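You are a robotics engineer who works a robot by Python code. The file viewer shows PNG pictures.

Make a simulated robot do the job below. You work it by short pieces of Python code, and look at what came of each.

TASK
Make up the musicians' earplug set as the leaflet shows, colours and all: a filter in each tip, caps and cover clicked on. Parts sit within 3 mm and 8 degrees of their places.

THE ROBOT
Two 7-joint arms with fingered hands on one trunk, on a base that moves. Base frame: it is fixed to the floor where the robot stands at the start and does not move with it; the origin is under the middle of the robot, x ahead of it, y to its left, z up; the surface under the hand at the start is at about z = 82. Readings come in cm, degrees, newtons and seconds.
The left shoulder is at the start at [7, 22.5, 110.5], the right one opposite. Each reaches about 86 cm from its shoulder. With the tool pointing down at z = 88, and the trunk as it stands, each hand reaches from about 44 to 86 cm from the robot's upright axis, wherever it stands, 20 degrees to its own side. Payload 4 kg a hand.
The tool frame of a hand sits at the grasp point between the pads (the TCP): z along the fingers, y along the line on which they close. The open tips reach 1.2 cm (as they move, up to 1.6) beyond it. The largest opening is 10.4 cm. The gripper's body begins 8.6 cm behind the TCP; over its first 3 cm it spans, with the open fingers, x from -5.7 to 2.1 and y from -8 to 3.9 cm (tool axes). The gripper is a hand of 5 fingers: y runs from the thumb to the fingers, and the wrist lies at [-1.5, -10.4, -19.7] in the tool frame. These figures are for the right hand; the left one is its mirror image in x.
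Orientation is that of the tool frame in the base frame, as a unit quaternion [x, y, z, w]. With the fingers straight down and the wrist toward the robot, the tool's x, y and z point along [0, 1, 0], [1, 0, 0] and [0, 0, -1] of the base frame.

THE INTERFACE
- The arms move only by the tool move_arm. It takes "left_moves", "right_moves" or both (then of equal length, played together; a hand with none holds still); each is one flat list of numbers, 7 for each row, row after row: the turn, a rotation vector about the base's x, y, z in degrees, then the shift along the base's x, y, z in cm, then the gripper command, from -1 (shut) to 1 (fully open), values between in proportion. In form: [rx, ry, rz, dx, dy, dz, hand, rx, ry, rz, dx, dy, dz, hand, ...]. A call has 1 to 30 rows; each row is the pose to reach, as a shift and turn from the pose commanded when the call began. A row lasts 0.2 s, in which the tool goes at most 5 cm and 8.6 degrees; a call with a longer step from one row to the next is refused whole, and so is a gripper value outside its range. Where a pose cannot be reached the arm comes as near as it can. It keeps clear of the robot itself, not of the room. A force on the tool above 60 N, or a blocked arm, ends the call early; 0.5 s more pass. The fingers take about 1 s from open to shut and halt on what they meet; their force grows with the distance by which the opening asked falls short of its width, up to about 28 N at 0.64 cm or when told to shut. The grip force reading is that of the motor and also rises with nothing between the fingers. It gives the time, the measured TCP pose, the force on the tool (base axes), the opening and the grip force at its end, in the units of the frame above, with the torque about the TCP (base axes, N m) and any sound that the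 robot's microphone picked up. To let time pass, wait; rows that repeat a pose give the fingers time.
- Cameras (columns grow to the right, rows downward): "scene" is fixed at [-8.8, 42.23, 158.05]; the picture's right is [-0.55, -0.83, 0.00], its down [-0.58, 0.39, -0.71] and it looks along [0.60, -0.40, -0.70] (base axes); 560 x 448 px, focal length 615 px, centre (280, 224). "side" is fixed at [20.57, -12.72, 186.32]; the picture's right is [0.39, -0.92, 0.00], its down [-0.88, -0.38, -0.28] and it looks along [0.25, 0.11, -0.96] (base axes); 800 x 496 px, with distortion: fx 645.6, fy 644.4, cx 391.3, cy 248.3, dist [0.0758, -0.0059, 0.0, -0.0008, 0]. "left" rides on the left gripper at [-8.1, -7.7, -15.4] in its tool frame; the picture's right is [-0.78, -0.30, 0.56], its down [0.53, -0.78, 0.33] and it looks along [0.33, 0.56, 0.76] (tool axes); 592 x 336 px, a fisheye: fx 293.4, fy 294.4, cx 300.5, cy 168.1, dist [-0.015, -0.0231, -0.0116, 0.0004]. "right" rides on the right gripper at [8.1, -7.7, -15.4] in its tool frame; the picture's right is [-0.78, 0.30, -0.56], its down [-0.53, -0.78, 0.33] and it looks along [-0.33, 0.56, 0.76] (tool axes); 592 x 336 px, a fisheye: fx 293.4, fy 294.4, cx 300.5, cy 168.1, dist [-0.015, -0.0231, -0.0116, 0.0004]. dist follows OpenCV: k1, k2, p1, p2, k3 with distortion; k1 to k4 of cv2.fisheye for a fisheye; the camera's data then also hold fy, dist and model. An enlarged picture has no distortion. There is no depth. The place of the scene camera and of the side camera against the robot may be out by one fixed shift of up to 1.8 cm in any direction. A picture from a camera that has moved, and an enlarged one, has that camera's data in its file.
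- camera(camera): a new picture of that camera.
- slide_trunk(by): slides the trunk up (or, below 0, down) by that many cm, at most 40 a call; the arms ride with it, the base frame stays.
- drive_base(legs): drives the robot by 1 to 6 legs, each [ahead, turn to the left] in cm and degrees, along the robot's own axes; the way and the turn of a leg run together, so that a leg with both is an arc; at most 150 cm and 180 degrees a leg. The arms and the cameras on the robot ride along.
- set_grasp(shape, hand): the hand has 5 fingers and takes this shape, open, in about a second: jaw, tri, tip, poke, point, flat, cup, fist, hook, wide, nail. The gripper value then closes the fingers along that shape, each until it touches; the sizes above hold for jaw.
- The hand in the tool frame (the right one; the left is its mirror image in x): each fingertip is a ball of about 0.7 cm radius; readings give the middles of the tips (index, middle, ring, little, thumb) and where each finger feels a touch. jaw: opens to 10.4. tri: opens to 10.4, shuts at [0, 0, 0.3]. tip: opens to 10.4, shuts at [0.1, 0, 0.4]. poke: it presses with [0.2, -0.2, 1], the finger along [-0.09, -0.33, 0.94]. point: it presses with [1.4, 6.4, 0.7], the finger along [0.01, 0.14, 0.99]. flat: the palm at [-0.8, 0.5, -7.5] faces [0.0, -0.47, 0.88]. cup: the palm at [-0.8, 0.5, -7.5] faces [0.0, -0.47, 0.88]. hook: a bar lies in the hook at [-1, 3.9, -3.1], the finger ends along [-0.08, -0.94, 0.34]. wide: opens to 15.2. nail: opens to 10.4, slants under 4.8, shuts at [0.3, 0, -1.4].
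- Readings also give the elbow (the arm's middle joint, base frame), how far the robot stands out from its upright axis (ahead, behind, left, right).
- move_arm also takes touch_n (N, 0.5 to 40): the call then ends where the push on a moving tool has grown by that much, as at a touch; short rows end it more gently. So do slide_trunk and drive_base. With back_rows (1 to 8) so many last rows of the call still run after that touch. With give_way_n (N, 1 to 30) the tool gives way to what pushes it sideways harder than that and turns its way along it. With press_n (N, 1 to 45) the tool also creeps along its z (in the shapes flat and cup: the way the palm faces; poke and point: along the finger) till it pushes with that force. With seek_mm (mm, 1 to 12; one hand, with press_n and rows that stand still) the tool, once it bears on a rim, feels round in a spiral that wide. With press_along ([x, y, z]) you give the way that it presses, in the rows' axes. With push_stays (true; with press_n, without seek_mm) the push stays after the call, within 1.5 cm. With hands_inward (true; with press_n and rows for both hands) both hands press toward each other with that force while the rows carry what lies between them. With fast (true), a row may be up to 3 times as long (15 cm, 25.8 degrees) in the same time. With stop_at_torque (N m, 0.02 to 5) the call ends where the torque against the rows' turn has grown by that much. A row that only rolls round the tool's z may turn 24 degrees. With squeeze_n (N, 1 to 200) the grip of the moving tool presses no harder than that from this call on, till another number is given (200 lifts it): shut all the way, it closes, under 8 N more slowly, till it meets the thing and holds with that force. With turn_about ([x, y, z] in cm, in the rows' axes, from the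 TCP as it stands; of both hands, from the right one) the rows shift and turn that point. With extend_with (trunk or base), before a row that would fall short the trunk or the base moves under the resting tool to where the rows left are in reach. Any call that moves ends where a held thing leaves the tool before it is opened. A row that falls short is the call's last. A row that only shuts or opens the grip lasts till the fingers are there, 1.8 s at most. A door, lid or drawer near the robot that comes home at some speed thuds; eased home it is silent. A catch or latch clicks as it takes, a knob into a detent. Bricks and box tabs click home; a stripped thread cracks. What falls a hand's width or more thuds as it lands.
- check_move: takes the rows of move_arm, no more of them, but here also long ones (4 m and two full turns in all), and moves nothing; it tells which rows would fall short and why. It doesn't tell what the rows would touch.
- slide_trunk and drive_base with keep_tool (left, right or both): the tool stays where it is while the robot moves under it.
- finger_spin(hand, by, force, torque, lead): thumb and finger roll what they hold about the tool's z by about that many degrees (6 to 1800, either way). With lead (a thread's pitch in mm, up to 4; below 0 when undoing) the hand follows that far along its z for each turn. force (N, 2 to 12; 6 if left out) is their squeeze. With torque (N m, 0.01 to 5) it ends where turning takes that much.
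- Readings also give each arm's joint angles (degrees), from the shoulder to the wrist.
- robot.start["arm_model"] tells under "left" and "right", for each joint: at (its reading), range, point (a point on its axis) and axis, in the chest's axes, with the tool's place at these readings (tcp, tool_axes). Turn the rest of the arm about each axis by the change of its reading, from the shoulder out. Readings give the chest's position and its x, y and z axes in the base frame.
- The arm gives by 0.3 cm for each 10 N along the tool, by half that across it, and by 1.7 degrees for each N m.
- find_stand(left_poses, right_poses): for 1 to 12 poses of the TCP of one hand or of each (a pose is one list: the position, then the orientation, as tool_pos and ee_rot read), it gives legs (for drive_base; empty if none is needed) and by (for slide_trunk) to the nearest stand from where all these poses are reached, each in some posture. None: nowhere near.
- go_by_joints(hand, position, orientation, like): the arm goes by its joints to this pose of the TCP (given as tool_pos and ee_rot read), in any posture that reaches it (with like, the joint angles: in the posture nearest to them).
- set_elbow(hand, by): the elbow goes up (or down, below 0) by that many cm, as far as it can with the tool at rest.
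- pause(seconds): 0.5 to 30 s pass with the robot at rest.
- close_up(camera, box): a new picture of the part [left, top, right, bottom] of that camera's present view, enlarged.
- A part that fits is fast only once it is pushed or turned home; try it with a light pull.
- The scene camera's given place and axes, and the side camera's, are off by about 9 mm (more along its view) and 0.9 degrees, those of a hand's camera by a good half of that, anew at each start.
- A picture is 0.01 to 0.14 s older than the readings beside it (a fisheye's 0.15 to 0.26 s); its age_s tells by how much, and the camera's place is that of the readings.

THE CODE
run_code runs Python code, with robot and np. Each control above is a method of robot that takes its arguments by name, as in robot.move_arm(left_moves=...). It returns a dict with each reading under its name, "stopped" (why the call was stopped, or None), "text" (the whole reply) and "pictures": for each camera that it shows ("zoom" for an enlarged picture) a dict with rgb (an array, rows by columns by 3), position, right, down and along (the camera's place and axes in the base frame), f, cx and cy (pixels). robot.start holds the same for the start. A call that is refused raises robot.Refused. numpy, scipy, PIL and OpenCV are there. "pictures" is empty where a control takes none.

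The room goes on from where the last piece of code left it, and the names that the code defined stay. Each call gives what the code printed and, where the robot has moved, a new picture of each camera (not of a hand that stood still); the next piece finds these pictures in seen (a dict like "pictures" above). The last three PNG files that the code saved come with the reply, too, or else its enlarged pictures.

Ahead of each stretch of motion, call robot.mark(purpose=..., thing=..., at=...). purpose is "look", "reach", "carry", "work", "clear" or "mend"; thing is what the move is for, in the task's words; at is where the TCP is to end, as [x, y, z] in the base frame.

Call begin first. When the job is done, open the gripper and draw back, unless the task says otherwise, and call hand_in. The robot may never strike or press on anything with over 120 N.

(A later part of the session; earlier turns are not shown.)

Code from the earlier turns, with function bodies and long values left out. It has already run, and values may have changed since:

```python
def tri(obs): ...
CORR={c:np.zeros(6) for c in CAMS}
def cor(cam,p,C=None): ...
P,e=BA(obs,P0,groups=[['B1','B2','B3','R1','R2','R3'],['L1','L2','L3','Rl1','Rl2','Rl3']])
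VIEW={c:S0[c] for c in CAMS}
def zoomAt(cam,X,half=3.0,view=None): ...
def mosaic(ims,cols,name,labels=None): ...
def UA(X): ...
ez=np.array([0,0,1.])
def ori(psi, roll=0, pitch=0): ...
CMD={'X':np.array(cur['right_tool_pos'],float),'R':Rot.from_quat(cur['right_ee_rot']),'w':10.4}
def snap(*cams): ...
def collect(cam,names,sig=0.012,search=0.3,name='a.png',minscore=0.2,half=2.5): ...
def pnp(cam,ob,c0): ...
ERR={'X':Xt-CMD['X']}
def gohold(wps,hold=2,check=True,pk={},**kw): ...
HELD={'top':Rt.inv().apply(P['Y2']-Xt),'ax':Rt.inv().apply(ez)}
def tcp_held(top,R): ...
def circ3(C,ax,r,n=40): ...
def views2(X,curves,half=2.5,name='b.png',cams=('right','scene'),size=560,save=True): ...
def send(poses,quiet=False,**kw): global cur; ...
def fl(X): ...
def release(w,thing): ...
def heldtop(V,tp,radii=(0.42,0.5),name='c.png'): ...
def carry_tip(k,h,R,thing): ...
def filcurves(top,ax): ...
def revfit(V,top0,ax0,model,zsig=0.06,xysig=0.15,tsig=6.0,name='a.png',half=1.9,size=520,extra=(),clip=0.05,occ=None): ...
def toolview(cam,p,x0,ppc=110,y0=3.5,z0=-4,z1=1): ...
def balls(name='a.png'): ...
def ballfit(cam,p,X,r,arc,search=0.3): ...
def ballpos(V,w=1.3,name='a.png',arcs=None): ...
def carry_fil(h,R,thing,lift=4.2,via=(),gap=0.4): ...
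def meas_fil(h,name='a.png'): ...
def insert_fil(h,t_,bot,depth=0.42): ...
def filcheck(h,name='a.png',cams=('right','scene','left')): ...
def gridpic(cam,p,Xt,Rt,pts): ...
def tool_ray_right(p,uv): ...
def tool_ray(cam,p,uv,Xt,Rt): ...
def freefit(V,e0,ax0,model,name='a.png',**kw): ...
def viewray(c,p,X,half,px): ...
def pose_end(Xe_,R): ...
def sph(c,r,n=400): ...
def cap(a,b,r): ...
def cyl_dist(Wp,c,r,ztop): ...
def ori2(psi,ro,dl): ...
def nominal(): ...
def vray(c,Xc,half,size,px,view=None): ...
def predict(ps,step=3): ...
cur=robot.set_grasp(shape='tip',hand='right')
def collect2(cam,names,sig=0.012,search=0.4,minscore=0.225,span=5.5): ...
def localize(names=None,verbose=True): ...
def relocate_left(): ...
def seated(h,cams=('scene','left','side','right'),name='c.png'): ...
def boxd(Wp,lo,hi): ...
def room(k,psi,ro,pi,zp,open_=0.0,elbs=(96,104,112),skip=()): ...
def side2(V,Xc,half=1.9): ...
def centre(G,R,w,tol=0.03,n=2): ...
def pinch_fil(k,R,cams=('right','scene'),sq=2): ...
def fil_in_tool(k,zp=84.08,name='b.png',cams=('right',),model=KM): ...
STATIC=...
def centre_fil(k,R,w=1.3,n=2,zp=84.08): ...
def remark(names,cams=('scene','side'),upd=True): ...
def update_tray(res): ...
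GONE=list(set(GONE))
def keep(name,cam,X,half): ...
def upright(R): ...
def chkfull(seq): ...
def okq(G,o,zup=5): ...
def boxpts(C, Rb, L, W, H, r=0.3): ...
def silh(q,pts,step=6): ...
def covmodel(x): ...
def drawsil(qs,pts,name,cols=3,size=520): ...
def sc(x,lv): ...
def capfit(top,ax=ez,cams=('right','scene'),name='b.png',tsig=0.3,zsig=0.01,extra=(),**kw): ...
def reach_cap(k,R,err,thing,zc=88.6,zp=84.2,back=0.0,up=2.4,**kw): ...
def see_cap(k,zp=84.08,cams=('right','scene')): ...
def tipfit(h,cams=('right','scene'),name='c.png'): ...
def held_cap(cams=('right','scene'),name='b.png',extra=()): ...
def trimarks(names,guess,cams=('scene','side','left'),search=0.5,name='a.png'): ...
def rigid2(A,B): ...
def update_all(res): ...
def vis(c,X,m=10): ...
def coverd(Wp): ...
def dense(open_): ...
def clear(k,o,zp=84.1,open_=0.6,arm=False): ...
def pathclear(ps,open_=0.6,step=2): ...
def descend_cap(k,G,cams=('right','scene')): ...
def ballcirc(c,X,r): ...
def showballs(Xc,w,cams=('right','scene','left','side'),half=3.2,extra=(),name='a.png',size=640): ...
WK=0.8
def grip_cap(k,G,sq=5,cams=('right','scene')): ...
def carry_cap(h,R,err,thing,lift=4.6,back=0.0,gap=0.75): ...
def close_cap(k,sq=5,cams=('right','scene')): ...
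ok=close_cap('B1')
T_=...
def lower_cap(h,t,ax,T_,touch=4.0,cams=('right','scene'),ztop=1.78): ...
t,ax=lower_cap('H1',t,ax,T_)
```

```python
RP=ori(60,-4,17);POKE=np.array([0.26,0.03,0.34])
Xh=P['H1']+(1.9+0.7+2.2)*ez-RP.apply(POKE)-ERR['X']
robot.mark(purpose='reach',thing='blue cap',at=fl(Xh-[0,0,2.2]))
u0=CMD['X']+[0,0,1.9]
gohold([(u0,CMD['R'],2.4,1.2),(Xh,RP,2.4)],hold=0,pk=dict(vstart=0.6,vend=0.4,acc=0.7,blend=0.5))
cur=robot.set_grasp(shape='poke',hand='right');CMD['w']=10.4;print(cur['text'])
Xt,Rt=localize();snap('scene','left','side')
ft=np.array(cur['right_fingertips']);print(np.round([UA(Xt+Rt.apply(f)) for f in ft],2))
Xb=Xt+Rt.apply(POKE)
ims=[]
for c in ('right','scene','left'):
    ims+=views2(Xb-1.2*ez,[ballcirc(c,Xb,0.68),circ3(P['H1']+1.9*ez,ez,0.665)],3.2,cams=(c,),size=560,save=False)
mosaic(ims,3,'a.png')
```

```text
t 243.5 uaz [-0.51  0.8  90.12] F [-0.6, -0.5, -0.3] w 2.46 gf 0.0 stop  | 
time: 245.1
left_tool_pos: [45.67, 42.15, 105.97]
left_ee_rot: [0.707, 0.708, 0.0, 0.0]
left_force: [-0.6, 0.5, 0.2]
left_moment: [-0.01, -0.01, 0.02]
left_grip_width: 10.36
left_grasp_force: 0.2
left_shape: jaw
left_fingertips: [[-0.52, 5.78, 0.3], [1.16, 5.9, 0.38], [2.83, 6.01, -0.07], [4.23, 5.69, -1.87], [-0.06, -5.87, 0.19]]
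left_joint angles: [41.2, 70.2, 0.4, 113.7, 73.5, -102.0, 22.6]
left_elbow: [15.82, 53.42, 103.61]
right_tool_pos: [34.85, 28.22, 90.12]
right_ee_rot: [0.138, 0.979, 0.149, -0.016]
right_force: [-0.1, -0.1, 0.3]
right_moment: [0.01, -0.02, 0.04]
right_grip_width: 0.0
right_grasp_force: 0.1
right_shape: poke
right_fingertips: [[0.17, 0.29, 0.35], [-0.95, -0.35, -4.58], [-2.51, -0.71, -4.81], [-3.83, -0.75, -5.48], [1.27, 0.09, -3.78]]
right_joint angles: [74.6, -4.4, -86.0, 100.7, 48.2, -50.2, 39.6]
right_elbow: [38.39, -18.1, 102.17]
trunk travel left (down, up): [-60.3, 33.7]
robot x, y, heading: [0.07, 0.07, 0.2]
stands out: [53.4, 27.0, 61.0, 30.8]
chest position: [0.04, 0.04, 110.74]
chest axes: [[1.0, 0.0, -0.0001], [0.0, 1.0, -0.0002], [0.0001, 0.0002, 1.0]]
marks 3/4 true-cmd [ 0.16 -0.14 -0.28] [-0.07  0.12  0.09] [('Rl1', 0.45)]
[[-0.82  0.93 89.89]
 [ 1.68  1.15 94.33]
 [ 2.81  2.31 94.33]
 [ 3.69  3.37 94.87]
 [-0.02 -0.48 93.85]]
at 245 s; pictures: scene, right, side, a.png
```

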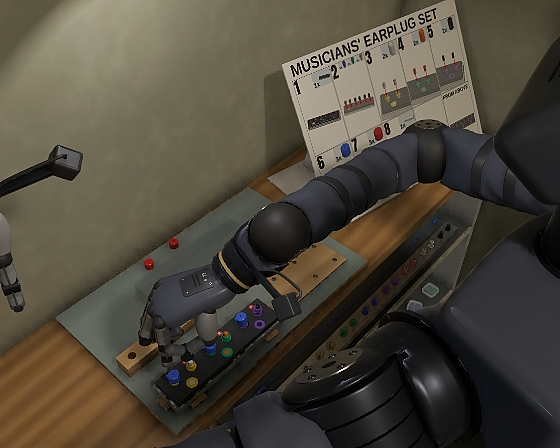

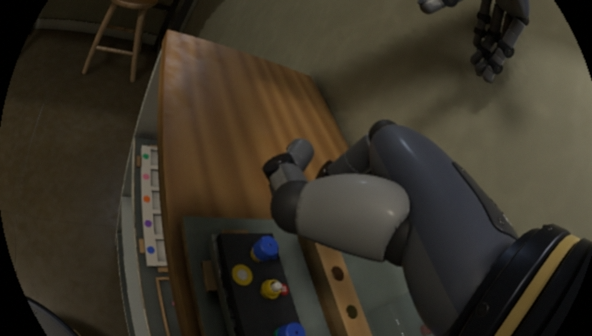

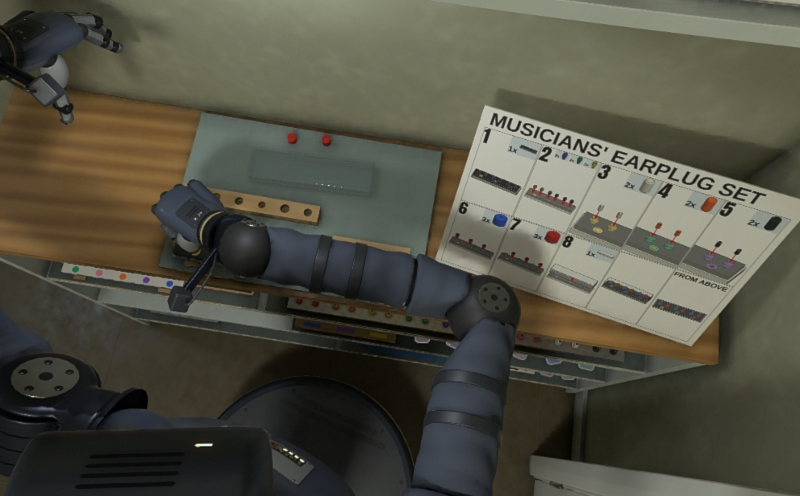

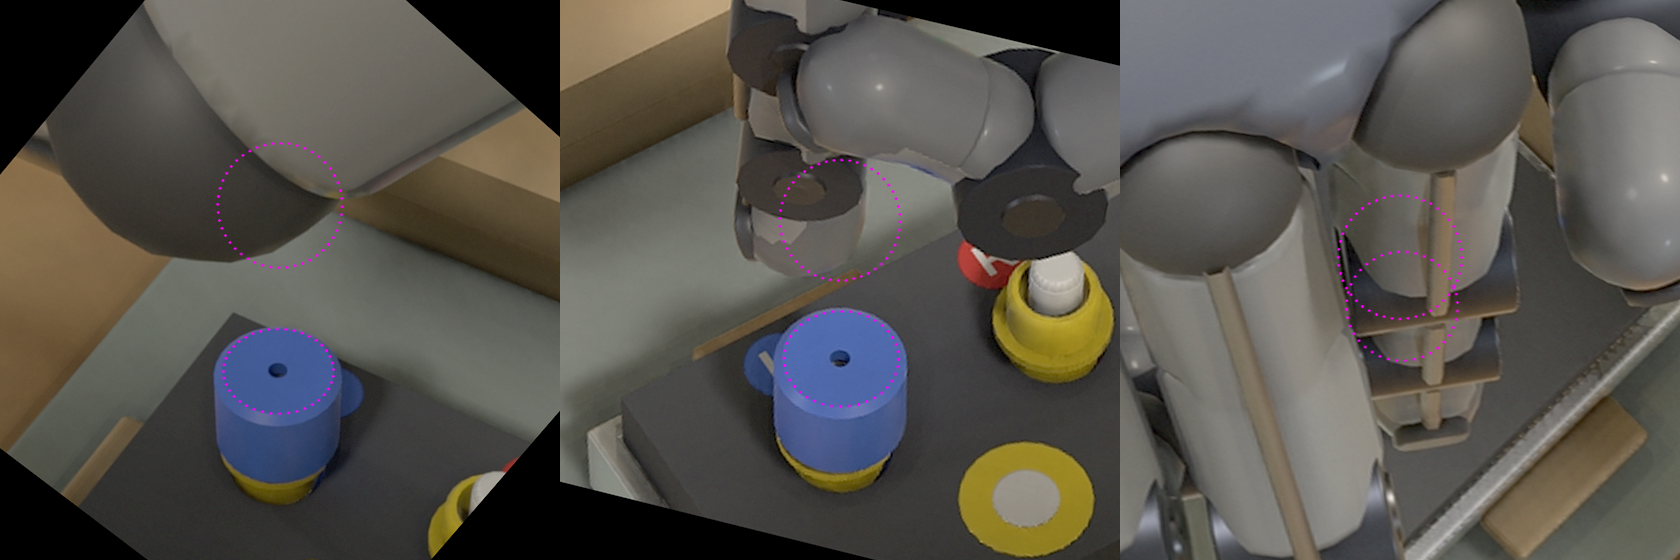

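```python
def reloc_left():
    snap('left');ob=collect2('left',['L1','C1','L2','Rl2','C2','Rl1','R1','R2','S1','S2','S3','S4','S5','S6'])
    c,e=pnp('left',ob,CORR['left']);g=[o for o,x in zip(ob,e) if x<0.04]
    if len(g)>=4: CORR['left'],e=pnp('left',g,CORR['left'])
    print('left marks',len(g),len(ob),np.round(max(e),3))
reloc_left()
Xp=Xt+Rt.apply([0.17,0.4,0.35])
p=zoomAt('scene',Xp,2.5);a1=ballfit('scene',p,Xp,0.65,(0,130),0.25)
o_,d_=a1[0]
# point of that ray in the finger's mid plane, for some tool x
ims=[a1[2]]
cv_=[]
for x_ in (0.0,0.17,0.35):
    n_=Rt.apply([1,0,0]);s=((Xt+x_*n_-o_)@n_)/(d_@n_);Xb=o_+s*d_;f=Rt.inv().apply(Xb-Xt);print(x_,f)
    fd=Rt.apply([-0.09,-0.33,0.94]);cv_.append(Xb+Rt.apply([0,0.62,0.22])-np.linspace(0,3,25)[:,None]*fd)
ims+=views2(Xp+0.5*ez,cv_,2.5,cams=('left',),size=700,save=False)
mosaic(ims,2,'a.png')
```

```text
left marks 8 8 0.007
0.0 [-0.    0.32  0.73]
0.17 [0.17 0.38 0.53]
0.35 [0.35 0.45 0.32]
at 245 s; pictures: a.png
```

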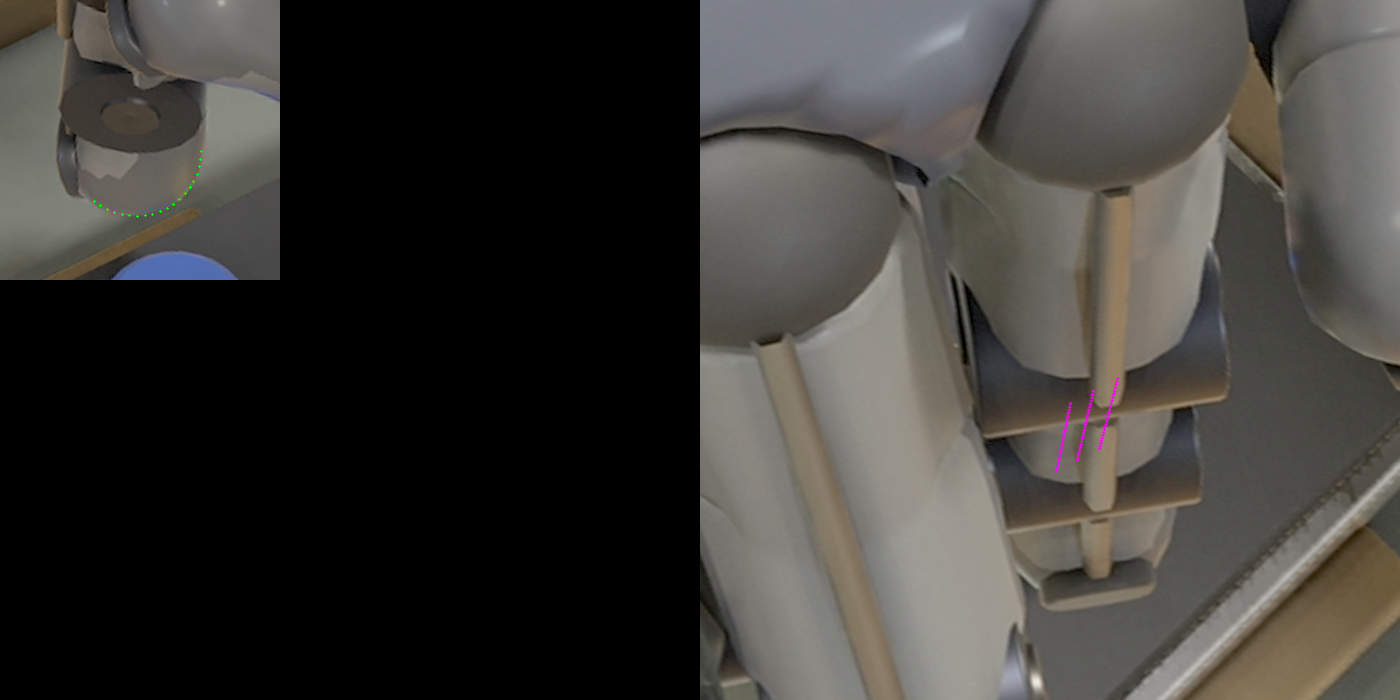

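```python
print(cor('left',VIEW['left'])['position'],VIEW['left']['position'],CORR['left'])
o1=vray('left',Xp+0.5*ez,2.5,700,(397,603));o2_=vray('scene',Xt+Rt.apply(POKE)-1.2*ez,3.2,560,(748-560,250))
X_,e=tri([o1,o2_]);print(Rt.inv().apply(X_-Xt),e,X_)
ims=[]
for c in ('scene','left','side'):
    ims+=views2(Xp,[ballcirc(c,Xp,0.66),circ3(P['H1']+1.9*ez,ez,0.665),circ3(P['C1'],ez,0.8),circ3(P['L1'],ez,0.45)],6,cams=(c,),size=640,save=False)
mosaic(ims,3,'a.png')
```

```text
[ 38.36  34.38 121.39] [ 38.04  34.02 121.36] [-0.39 -0.07  0.28 -0.   -0.01 -0.  ]
[-0.07  1.14  1.81] [0.4643063524446764, 0.4643063524446733] [35.4  29.7  88.73]
at 245 s; pictures: a.png
```

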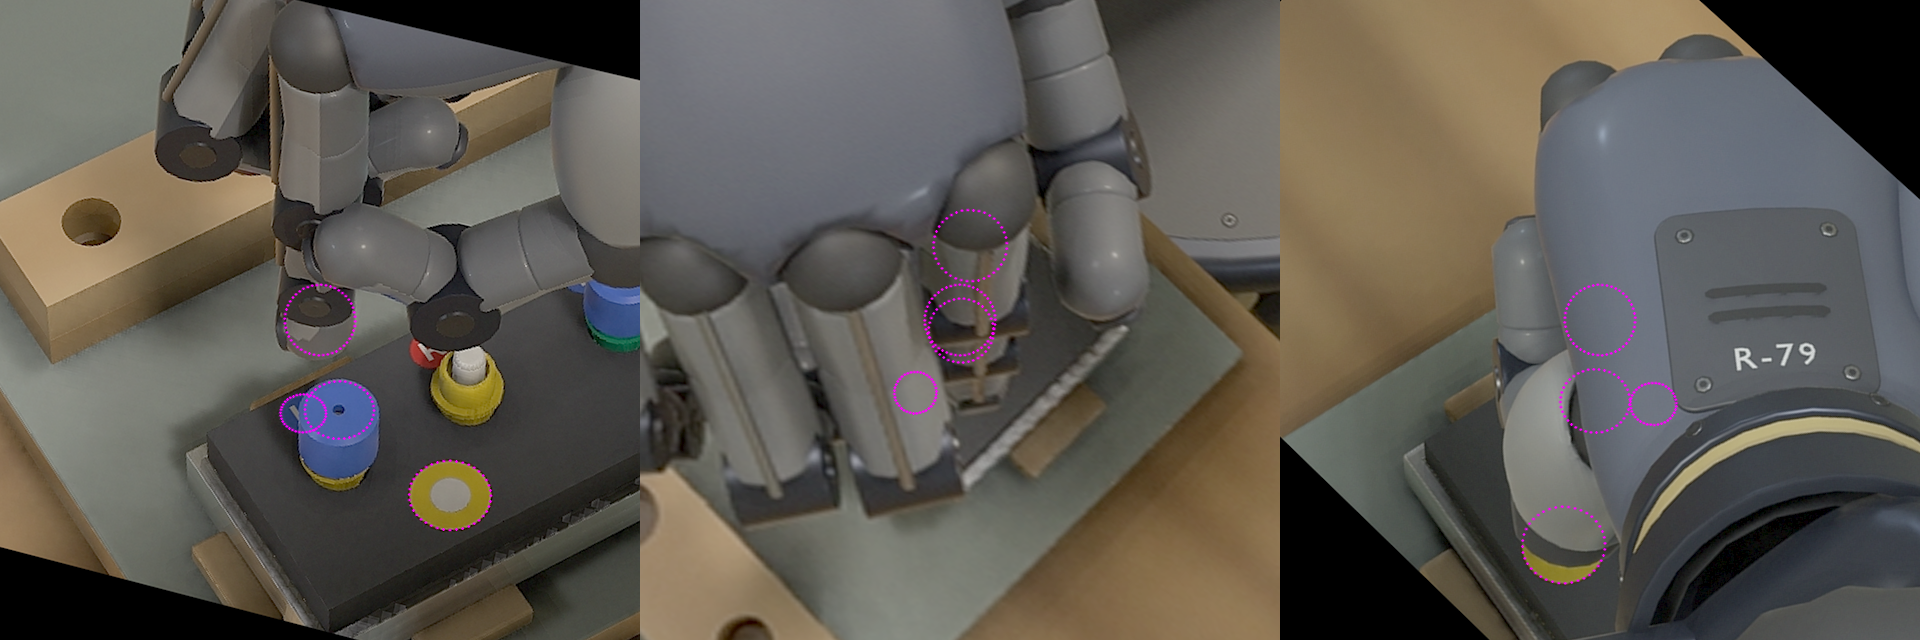

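```python
top=P['H1']+1.9*ez
Xh=top+(0.68+0.5)*ez-RP.apply(POKE)-ERR['X']
gohold([(Xh,RP,10.4,0.8)],hold=3,pk=dict(vstart=0.5,vend=0.3,acc=0.7))
Xt,Rt=localize();snap('scene','left');print(cur['right_fingertips'][0])
def see_finger(top,name='a.png'):
    Xt,Rt=ERR['T'];Xp=Xt+Rt.apply(POKE);p=zoomAt('scene',Xp,2.5);a1=ballfit('scene',p,Xp,0.65,(0,130),0.35);o_,d_=a1[0]
    n_=Rt.apply([1,0,0]);s=((Xt+POKE[0]*n_-o_)@n_)/(d_@n_);Xb=o_+s*d_;print('ball in tool',Rt.inv().apply(Xb-Xt),'ball - top',Xb-top)
    fd=Rt.apply([-0.09,-0.33,0.94]);dl=Xb+Rt.apply([0,0.68,0.24])-np.linspace(-0.4,3,25)[:,None]*fd
    ims=[]
    for c in ('scene','left'): ims+=views2(Xb-0.6*ez,[ballcirc(c,Xb,0.65),dl,circ3(top,ez,0.665)],2.5,cams=(c,),size=600,save=False)
    mosaic(ims,2,name);return Xb
Xb=see_finger(top)
```

```text
t 246.5 uaz [-0.49  0.77 88.42] F [0.9, -1.0, 0.7] w 0.0 gf 0.0 stop  | right_mean force: [-0.01, -0.14, -0.16]
marks 2/3 true-cmd [ 0.17 -0.18 -0.34] [-0.04  0.02  0.02] [('Rl1', 0.4)]
[0.24, 0.05, 0.3]
ball in tool [0.26 0.1  0.33] ball - top [0.02 0.02 1.15]
at 247 s; pictures: scene, right, side, a.png
```

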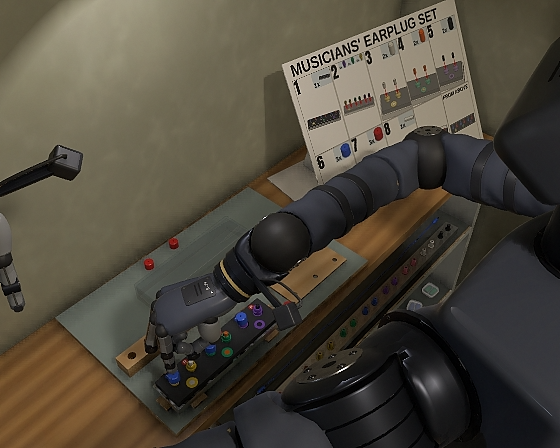

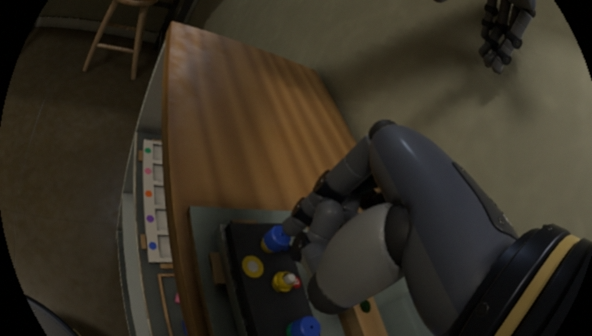

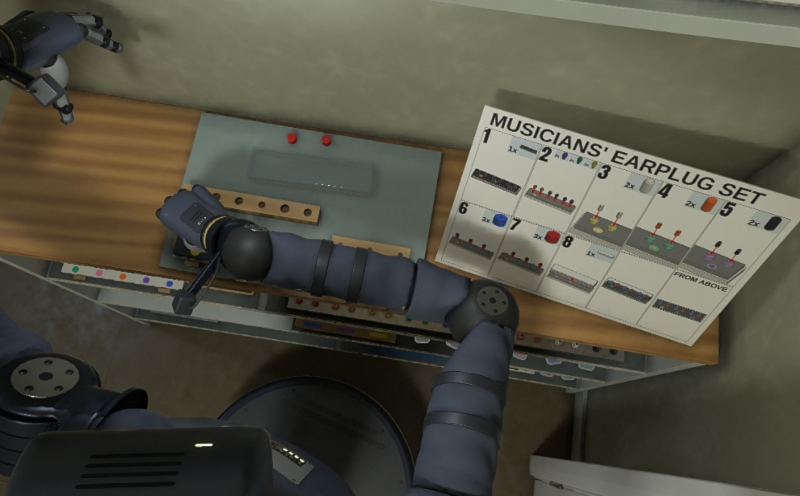

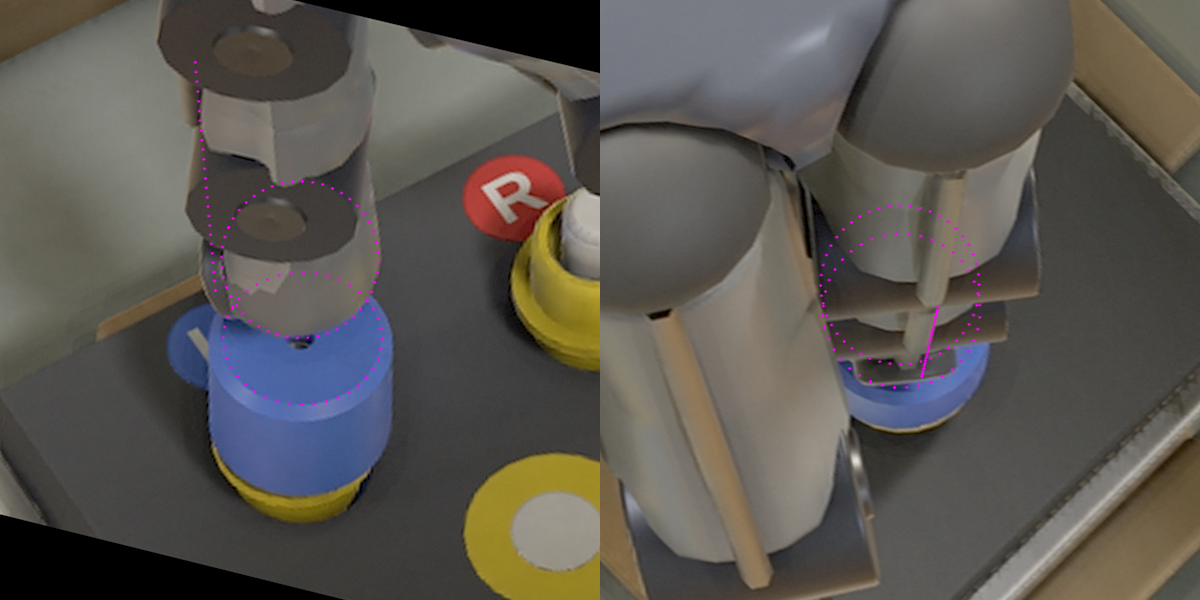

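```python
X0=CMD['X'].copy()+RP.apply([0.05,0,0])*[1,1,0]
robot.mark(purpose='work',thing='blue cap',at=fl(X0-[0,0,1.0]))
r=send([(X0-[0,0,z],RP,10.4) for z in (0.25,0.45,0.6,0.72,0.84,0.96,1.0,1.0,1.0)],touch_n=14)
print([l for l in r['text'].split('\n') if not l.startswith(('left','right','chest','robot','trunk','stands'))],cur['right_fingertips'][0])
Xt,Rt=localize();snap('scene','left')
def see_cap_top(h,cams=('right','scene'),z=1.8,name='b.png'):
    t,ax=capfit(P[h]+z*ez,tsig=8,zsig=0.15,cams=cams,name=name);print(h,'top - hole',t-P[h],'lean %.1f'%np.degrees(np.arccos(ax[2])));return t,ax
t,ax=see_cap_top('H1')
```

```text
t 248.7 uaz [-0.65  0.74 87.58] F [0.0, 0.0, 2.1] w 0.0 gf 0.0 stop  | right_mean force: [0.15, 0.26, 3.37] / right_touch: [[0.31, 0.34, 1.04], -, -, -, -] / heard: snap
['time: 248.7', 'heard: snap'] [0.13, 0.23, 0.39]
marks 0/3 true-cmd [ 0.2  -0.25 -0.25] [-0.04 -0.12  0.03] [('Rl1', 0.25), ('C1', 0.23), ('S3', 0.22)]
fit shift [ 0.19  0.19 -0.13] tilt xy deg [6.83 1.98] score 0.53
H1 top - hole [0.19 0.19 1.67] lean 7.1
at 249 s; pictures: scene, right, side, b.png
```

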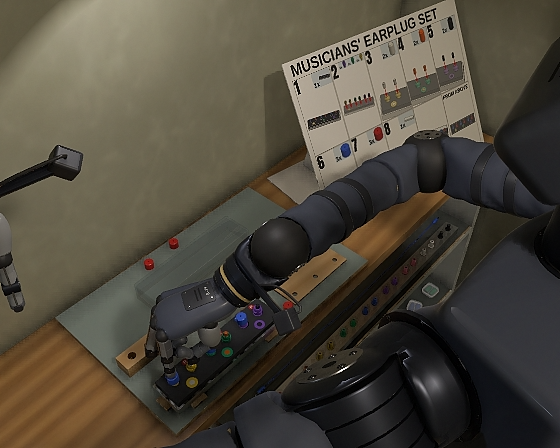

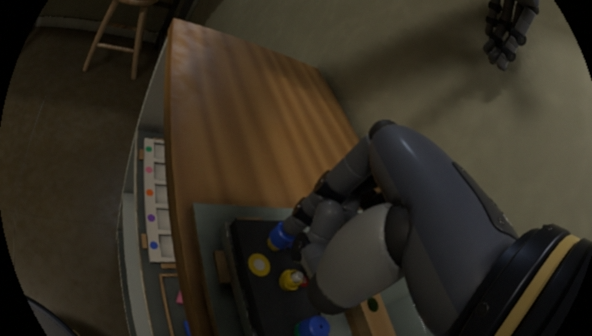

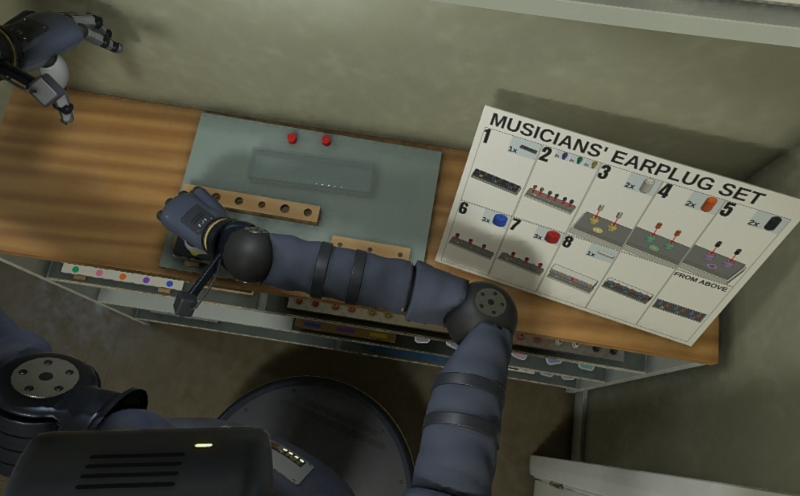

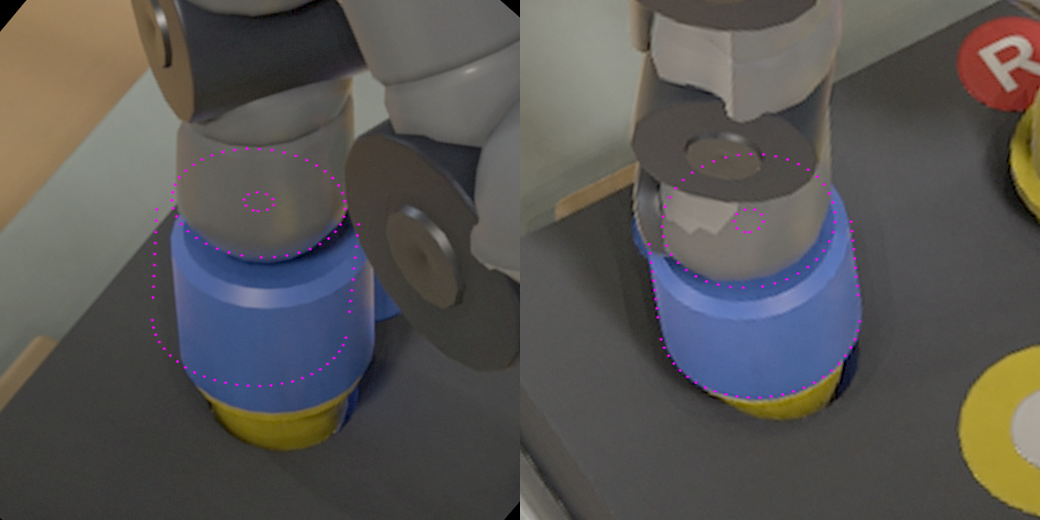

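```python
ERR['X']=np.array([0.17,-0.18,-0.24]);nominal()
ob=collect('right',['C1','S2','S3','C2','L1'],search=0.45,name='c.png');print([(o['name'],np.round(o['off'],2),round(o['s'],2)) for o in ob])
reloc_left()
CS=[('side',0.2,1.15,0.78),('ring',1.24,0.78,1),('ring',0.1,0.78,1),('ring',0.0,0.665,1)]
def cap_under(h,cams=('scene','left'),z=1.72,name='b.png',x0=(0,0)):
    top=P[h]+z*ez+np.r_[x0,0];V={c:zoomAt(c,top-0.5*ez,2.6) for c in cams}
    ax0=top-(P[h]-0.8*ez);ax0/=np.linalg.norm(ax0)
    t,ax=revfit(V,top,ax0,CS,name=name,tsig=6,zsig=0.05,xysig=0.25,half=2.0,size=520,extra=[circ3(P[h],ez,0.68)])
    print(h,'top - hole',t-P[h],'lean %.1f'%np.degrees(np.arccos(ax[2])));return t,ax
t,ax=cap_under('H1',x0=(0.05,0.2))
```

```text
[('C1', array([-0.04, -0.19,  0.  ]), np.float64(0.33)), ('S3', array([-0.11, -0.18,  0.  ]), np.float64(0.31))]
left marks 8 8 0.008
fit shift [0.04 0.05 0.02] tilt xy deg [1.35 5.95] score 0.77
H1 top - hole [0.09 0.25 1.74] lean 6.1
at 249 s; pictures: c.png, b.png
```

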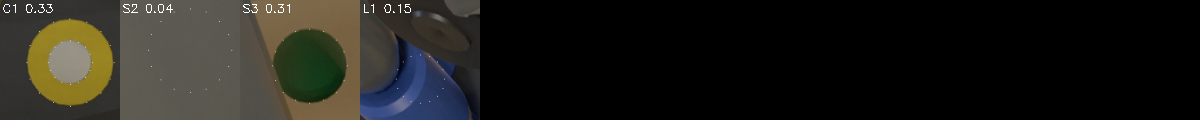

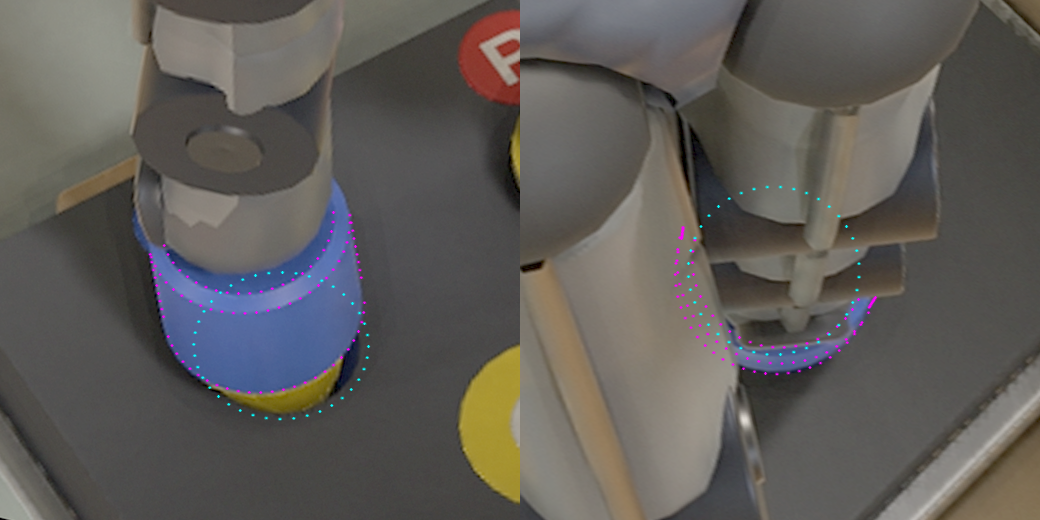

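```python
d=P['H1']-t;d[2]=0;X0=CMD['X'].copy()
r=send([(X0+d*s+[0,0,z],RP,10.4) for s,z in ((0.4,0.02),(0.8,0.05),(0.9,0.1),(0.9,0.1),(0.9,0.1))])
snap('scene','left');t,ax=cap_under('H1');print(cur['right_fingertips'][0])
```

```text
t 250.4 uaz [-0.57  0.59 87.82] F [0.9, 0.1, 3.0] w 0.0 gf 0.1 stop  | right_mean force: [0.21, 0.21, 2.89] / right_touch: [[0.21, 0.14, 0.96], -, -, -, -]
fit shift [-0.13 -0.07  0.1 ] tilt xy deg [-2.32  0.55] score 0.73
H1 top - hole [-0.13 -0.07  1.82] lean 2.4
[0.22, 0.06, 0.3]
at 250 s; pictures: scene, side, b.png
```

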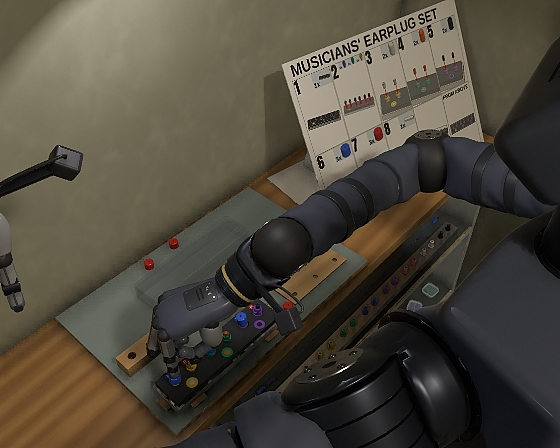

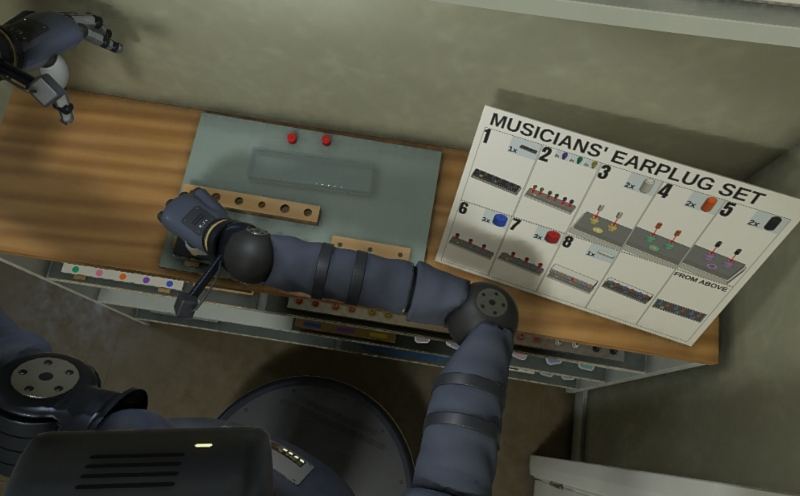

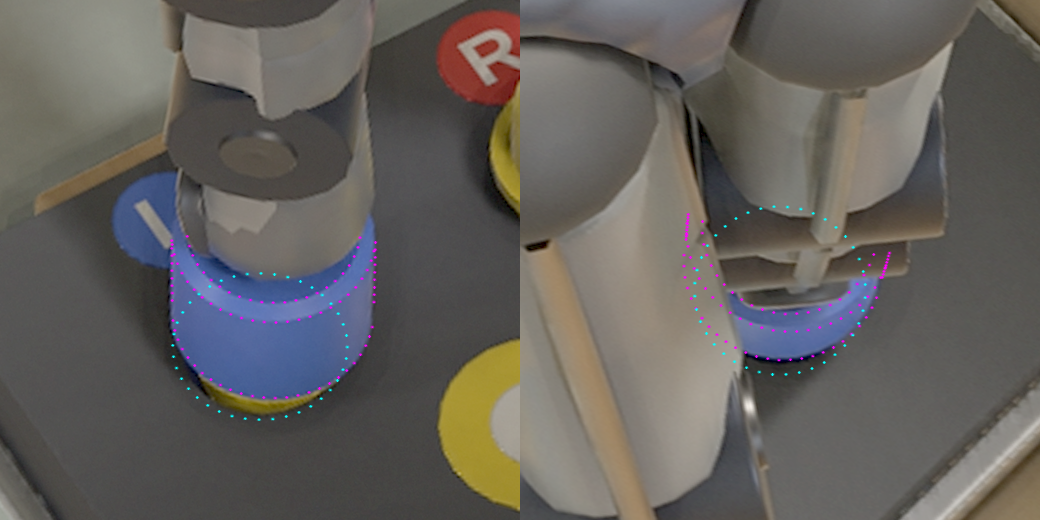

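```python
POKE=np.array([0.2,0.06,0.33]);ERR['X']=np.array([0.15,-0.08,-0.26])
def hover_poke(top,lift=0.9,first=None):
    X0=CMD['X'].copy();Xh=top+(0.68+0.45)*ez-RP.apply(POKE)-ERR['X']
    robot.mark(purpose='reach',thing='cap',at=fl(Xh-[0,0,0.5]))
    u0=X0+[0,0,lift+0.3];ov=Xh.copy();ov[2]=max(u0[2],Xh[2]+0.3)
    if first is not None: u0=u0+first
    gohold([(u0,RP,10.4,0.7),(ov,RP,10.4,2.5),(Xh,RP,10.4,0.8)],hold=3,pk=dict(vstart=0.25,vend=0.3,acc=0.6,blend=0.5))
    localize();snap('scene','left')
def finger_pos(top,name='a.png'):
    Xt,Rt=ERR['T'];Xp=Xt+Rt.apply(POKE);ob=[];ims=[]
    for c,arc in (('scene',(0,130)),('right',(20,160))):
        a1=ballfit(c,zoomAt(c,Xp,2.5),Xp,0.655,arc,0.3);ob.append(a1[0]);ims.append(a1[2])
    Xb,e=tri(ob);print('ball in tool',Rt.inv().apply(Xb-Xt),np.round(e,3),'ball - top',Xb-top);mosaic(ims,2,name);return Xb
if 'Rl1' in STATIC: STATIC.remove('Rl1')
top=P['H3']+np.array([-0.03,0,1.9])
hover_poke(top,first=np.array([0.04,0.02,0]))
Xb=finger_pos(top)
t,ax=see_cap_top('H1',cams=('right','scene','left'),z=1.75)
```

```text
t 252.8 uaz [ 6.02  0.49 88.48] F [-0.6, -0.2, 0.5] w 0.0 gf 0.0 stop  | right_mean force: [-0.04, 0.09, 0.18]
marks 4/4 true-cmd [ 0.04 -0.12 -0.2 ] [-0.17  0.3   0.23] []
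ball in tool [0.26 0.07 0.38] [0. 0.] ball - top [-0.17 -0.    1.15]
fit shift [-0.01 -0.05  0.01] tilt xy deg [0.25 0.17] score 0.86
H1 top - hole [-0.01 -0.05  1.76] lean 0.3
at 253 s; pictures: scene, right, side, a.png, b.png
```

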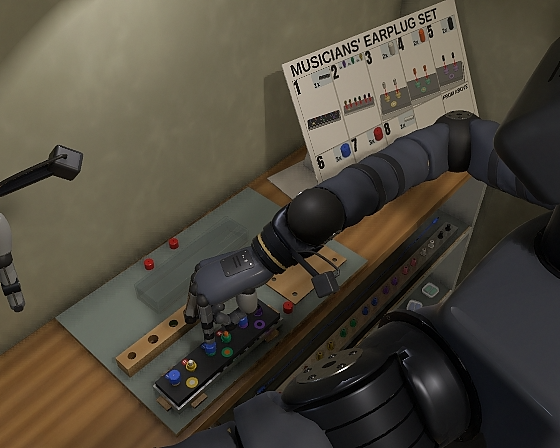

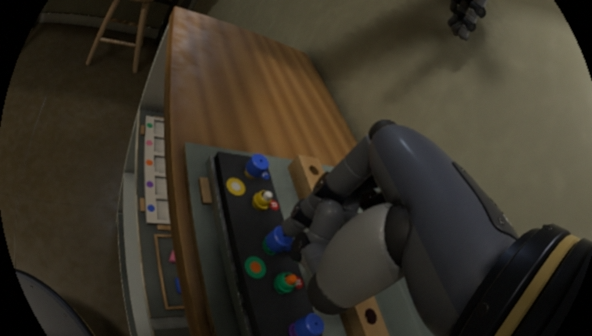

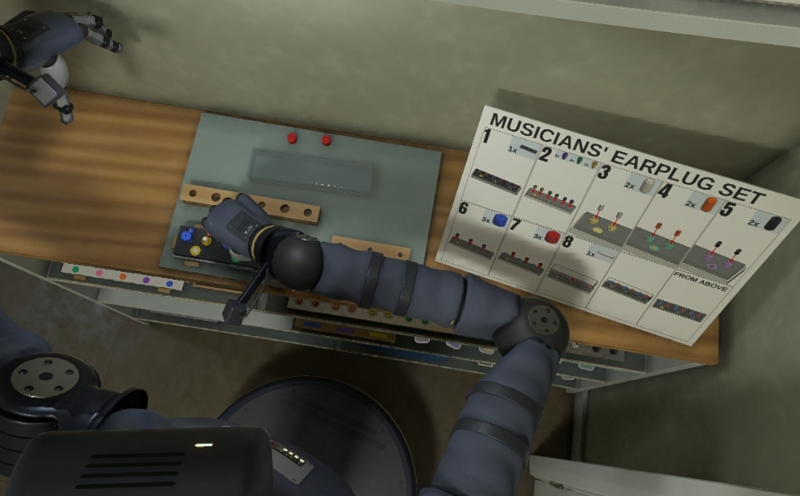

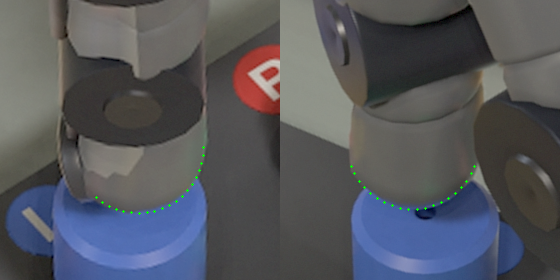

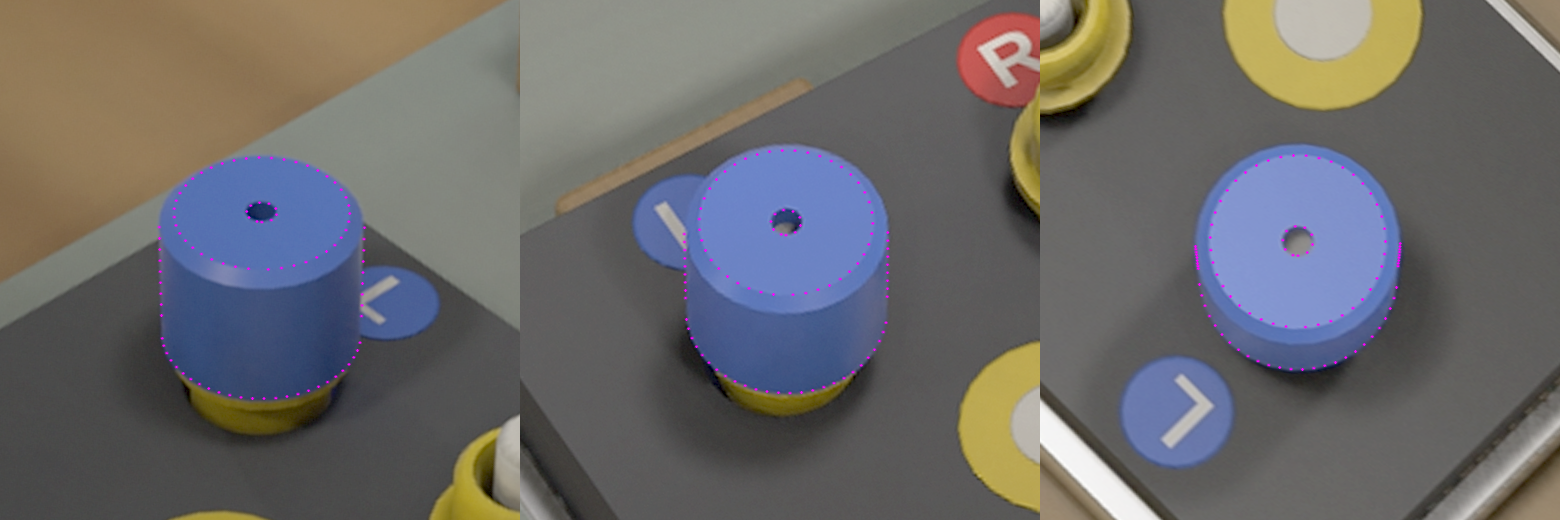

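```python
POKE=np.array([0.26,0.07,0.37])
def press_cap(Xb,top,travel=0.52,thing='blue cap',shift=None):
    d=top-Xb;gap=-d[2]-0.66;d[2]=0;X0=CMD['X'].copy();sh=np.zeros(3) if shift is None else shift
    robot.mark(purpose='work',thing=thing,at=fl(X0+d-[0,0,gap+travel]))
    ps=[(X0+d*0.8-[0,0,gap*0.4],RP,10.4),(X0+d-[0,0,gap*0.85],RP,10.4)]+[(X0+d+sh*s-[0,0,gap+travel*s],RP,10.4) for s in (0.2,0.45,0.7,0.9,1,1,1)]
    r=send(ps,touch_n=14);snap('scene','left');return r.get('heard')
hd=press_cap(Xb,top,shift=-0.06*RP.apply([0,1,0])*[1,1,0]);print(hd,cur['right_fingertips'][0])
t,ax=cap_under('H3')
```

```text
t 254.8 uaz [ 6.05  0.74 87.73] F [0.5, 0.3, 4.1] w 0.0 gf 0.0 stop  | right_mean force: [0.19, 0.71, 3.69] / right_touch: [[0.39, 0.28, 1.07], -, -, -, -] / heard: snap
snap [0.25, 0.1, 0.25]
fit shift [0.12 0.13 0.02] tilt xy deg [2.4  2.95] score 0.95
H3 top - hole [0.12 0.13 1.74] lean 3.8
at 255 s; pictures: scene, right, side, b.png
```

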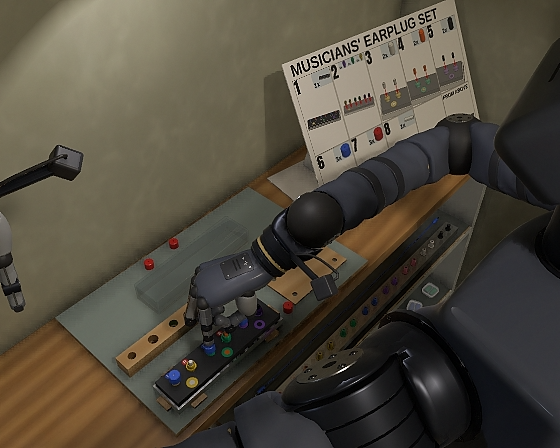

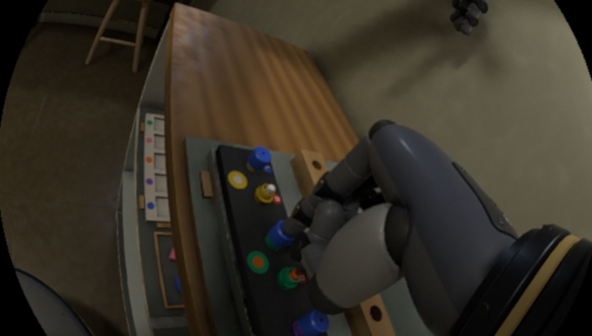

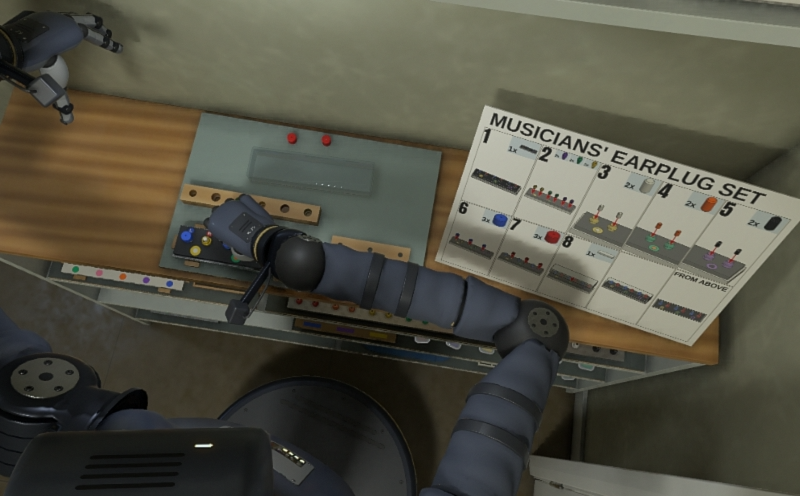

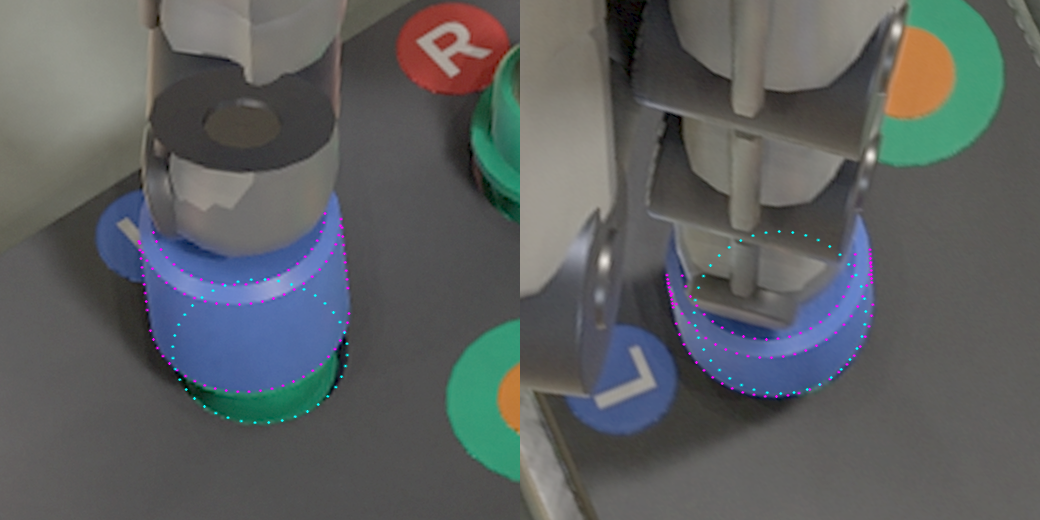

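```python
X0=CMD['X'].copy()
top5=P['H5']+np.array([0.27,0.30,1.76]);ERR['X']=np.array([0.08,-0.08,-0.17])
aim=P['H5']+np.array([0.17,0.19,1.85])
Xh=aim+(0.68+0.45)*ez-RP.apply(POKE)-ERR['X']
robot.mark(purpose='reach',thing='blue cap',at=fl(Xh-[0,0,0.5]))
gohold([(X0+[-0.07,-0.07,0.2],RP,10.4,0.15),(X0+[-0.07,-0.07,1.2],RP,10.4,0.7),(Xh+[0,0,0.3],RP,10.4,2.5),(Xh,RP,10.4,0.8)],hold=3,pk=dict(vstart=0.15,vend=0.3,acc=0.6,blend=0.5))
localize();snap('scene','left')
Xb=finger_pos(top5)
t,ax=see_cap_top('H3',cams=('right','scene','left'),z=1.75)
t5,ax5=cap_under('H5',cams=('right','scene','left'),x0=(0.27,0.3),z=1.76,name='c.png')
```

```text
t 257.3 uaz [12.62  0.72 88.25] F [-0.7, 1.0, -0.5] w 0.0 gf 0.2 stop  | right_mean force: [-0.11, 0.22, -0.11]
marks 6/7 true-cmd [ 0.07 -0.09 -0.29] [-0.15  0.27  0.24] [('Rl3', 0.5)]
ball in tool [ 0.28 -0.06  0.3 ] [0. 0.] ball - top [-0.16 -0.26  1.13]
fit shift [-0.03 -0.07  0.02] tilt xy deg [ 0.2  -0.07] score 0.82
H3 top - hole [-0.03 -0.07  1.77] lean 0.2
fit shift [ 0.01 -0.01  0.01] tilt xy deg [5.5  6.48] score 0.88
H5 top - hole [0.28 0.29 1.77] lean 8.5
at 257 s; pictures: scene, right, side, a.png, b.png, c.png
```

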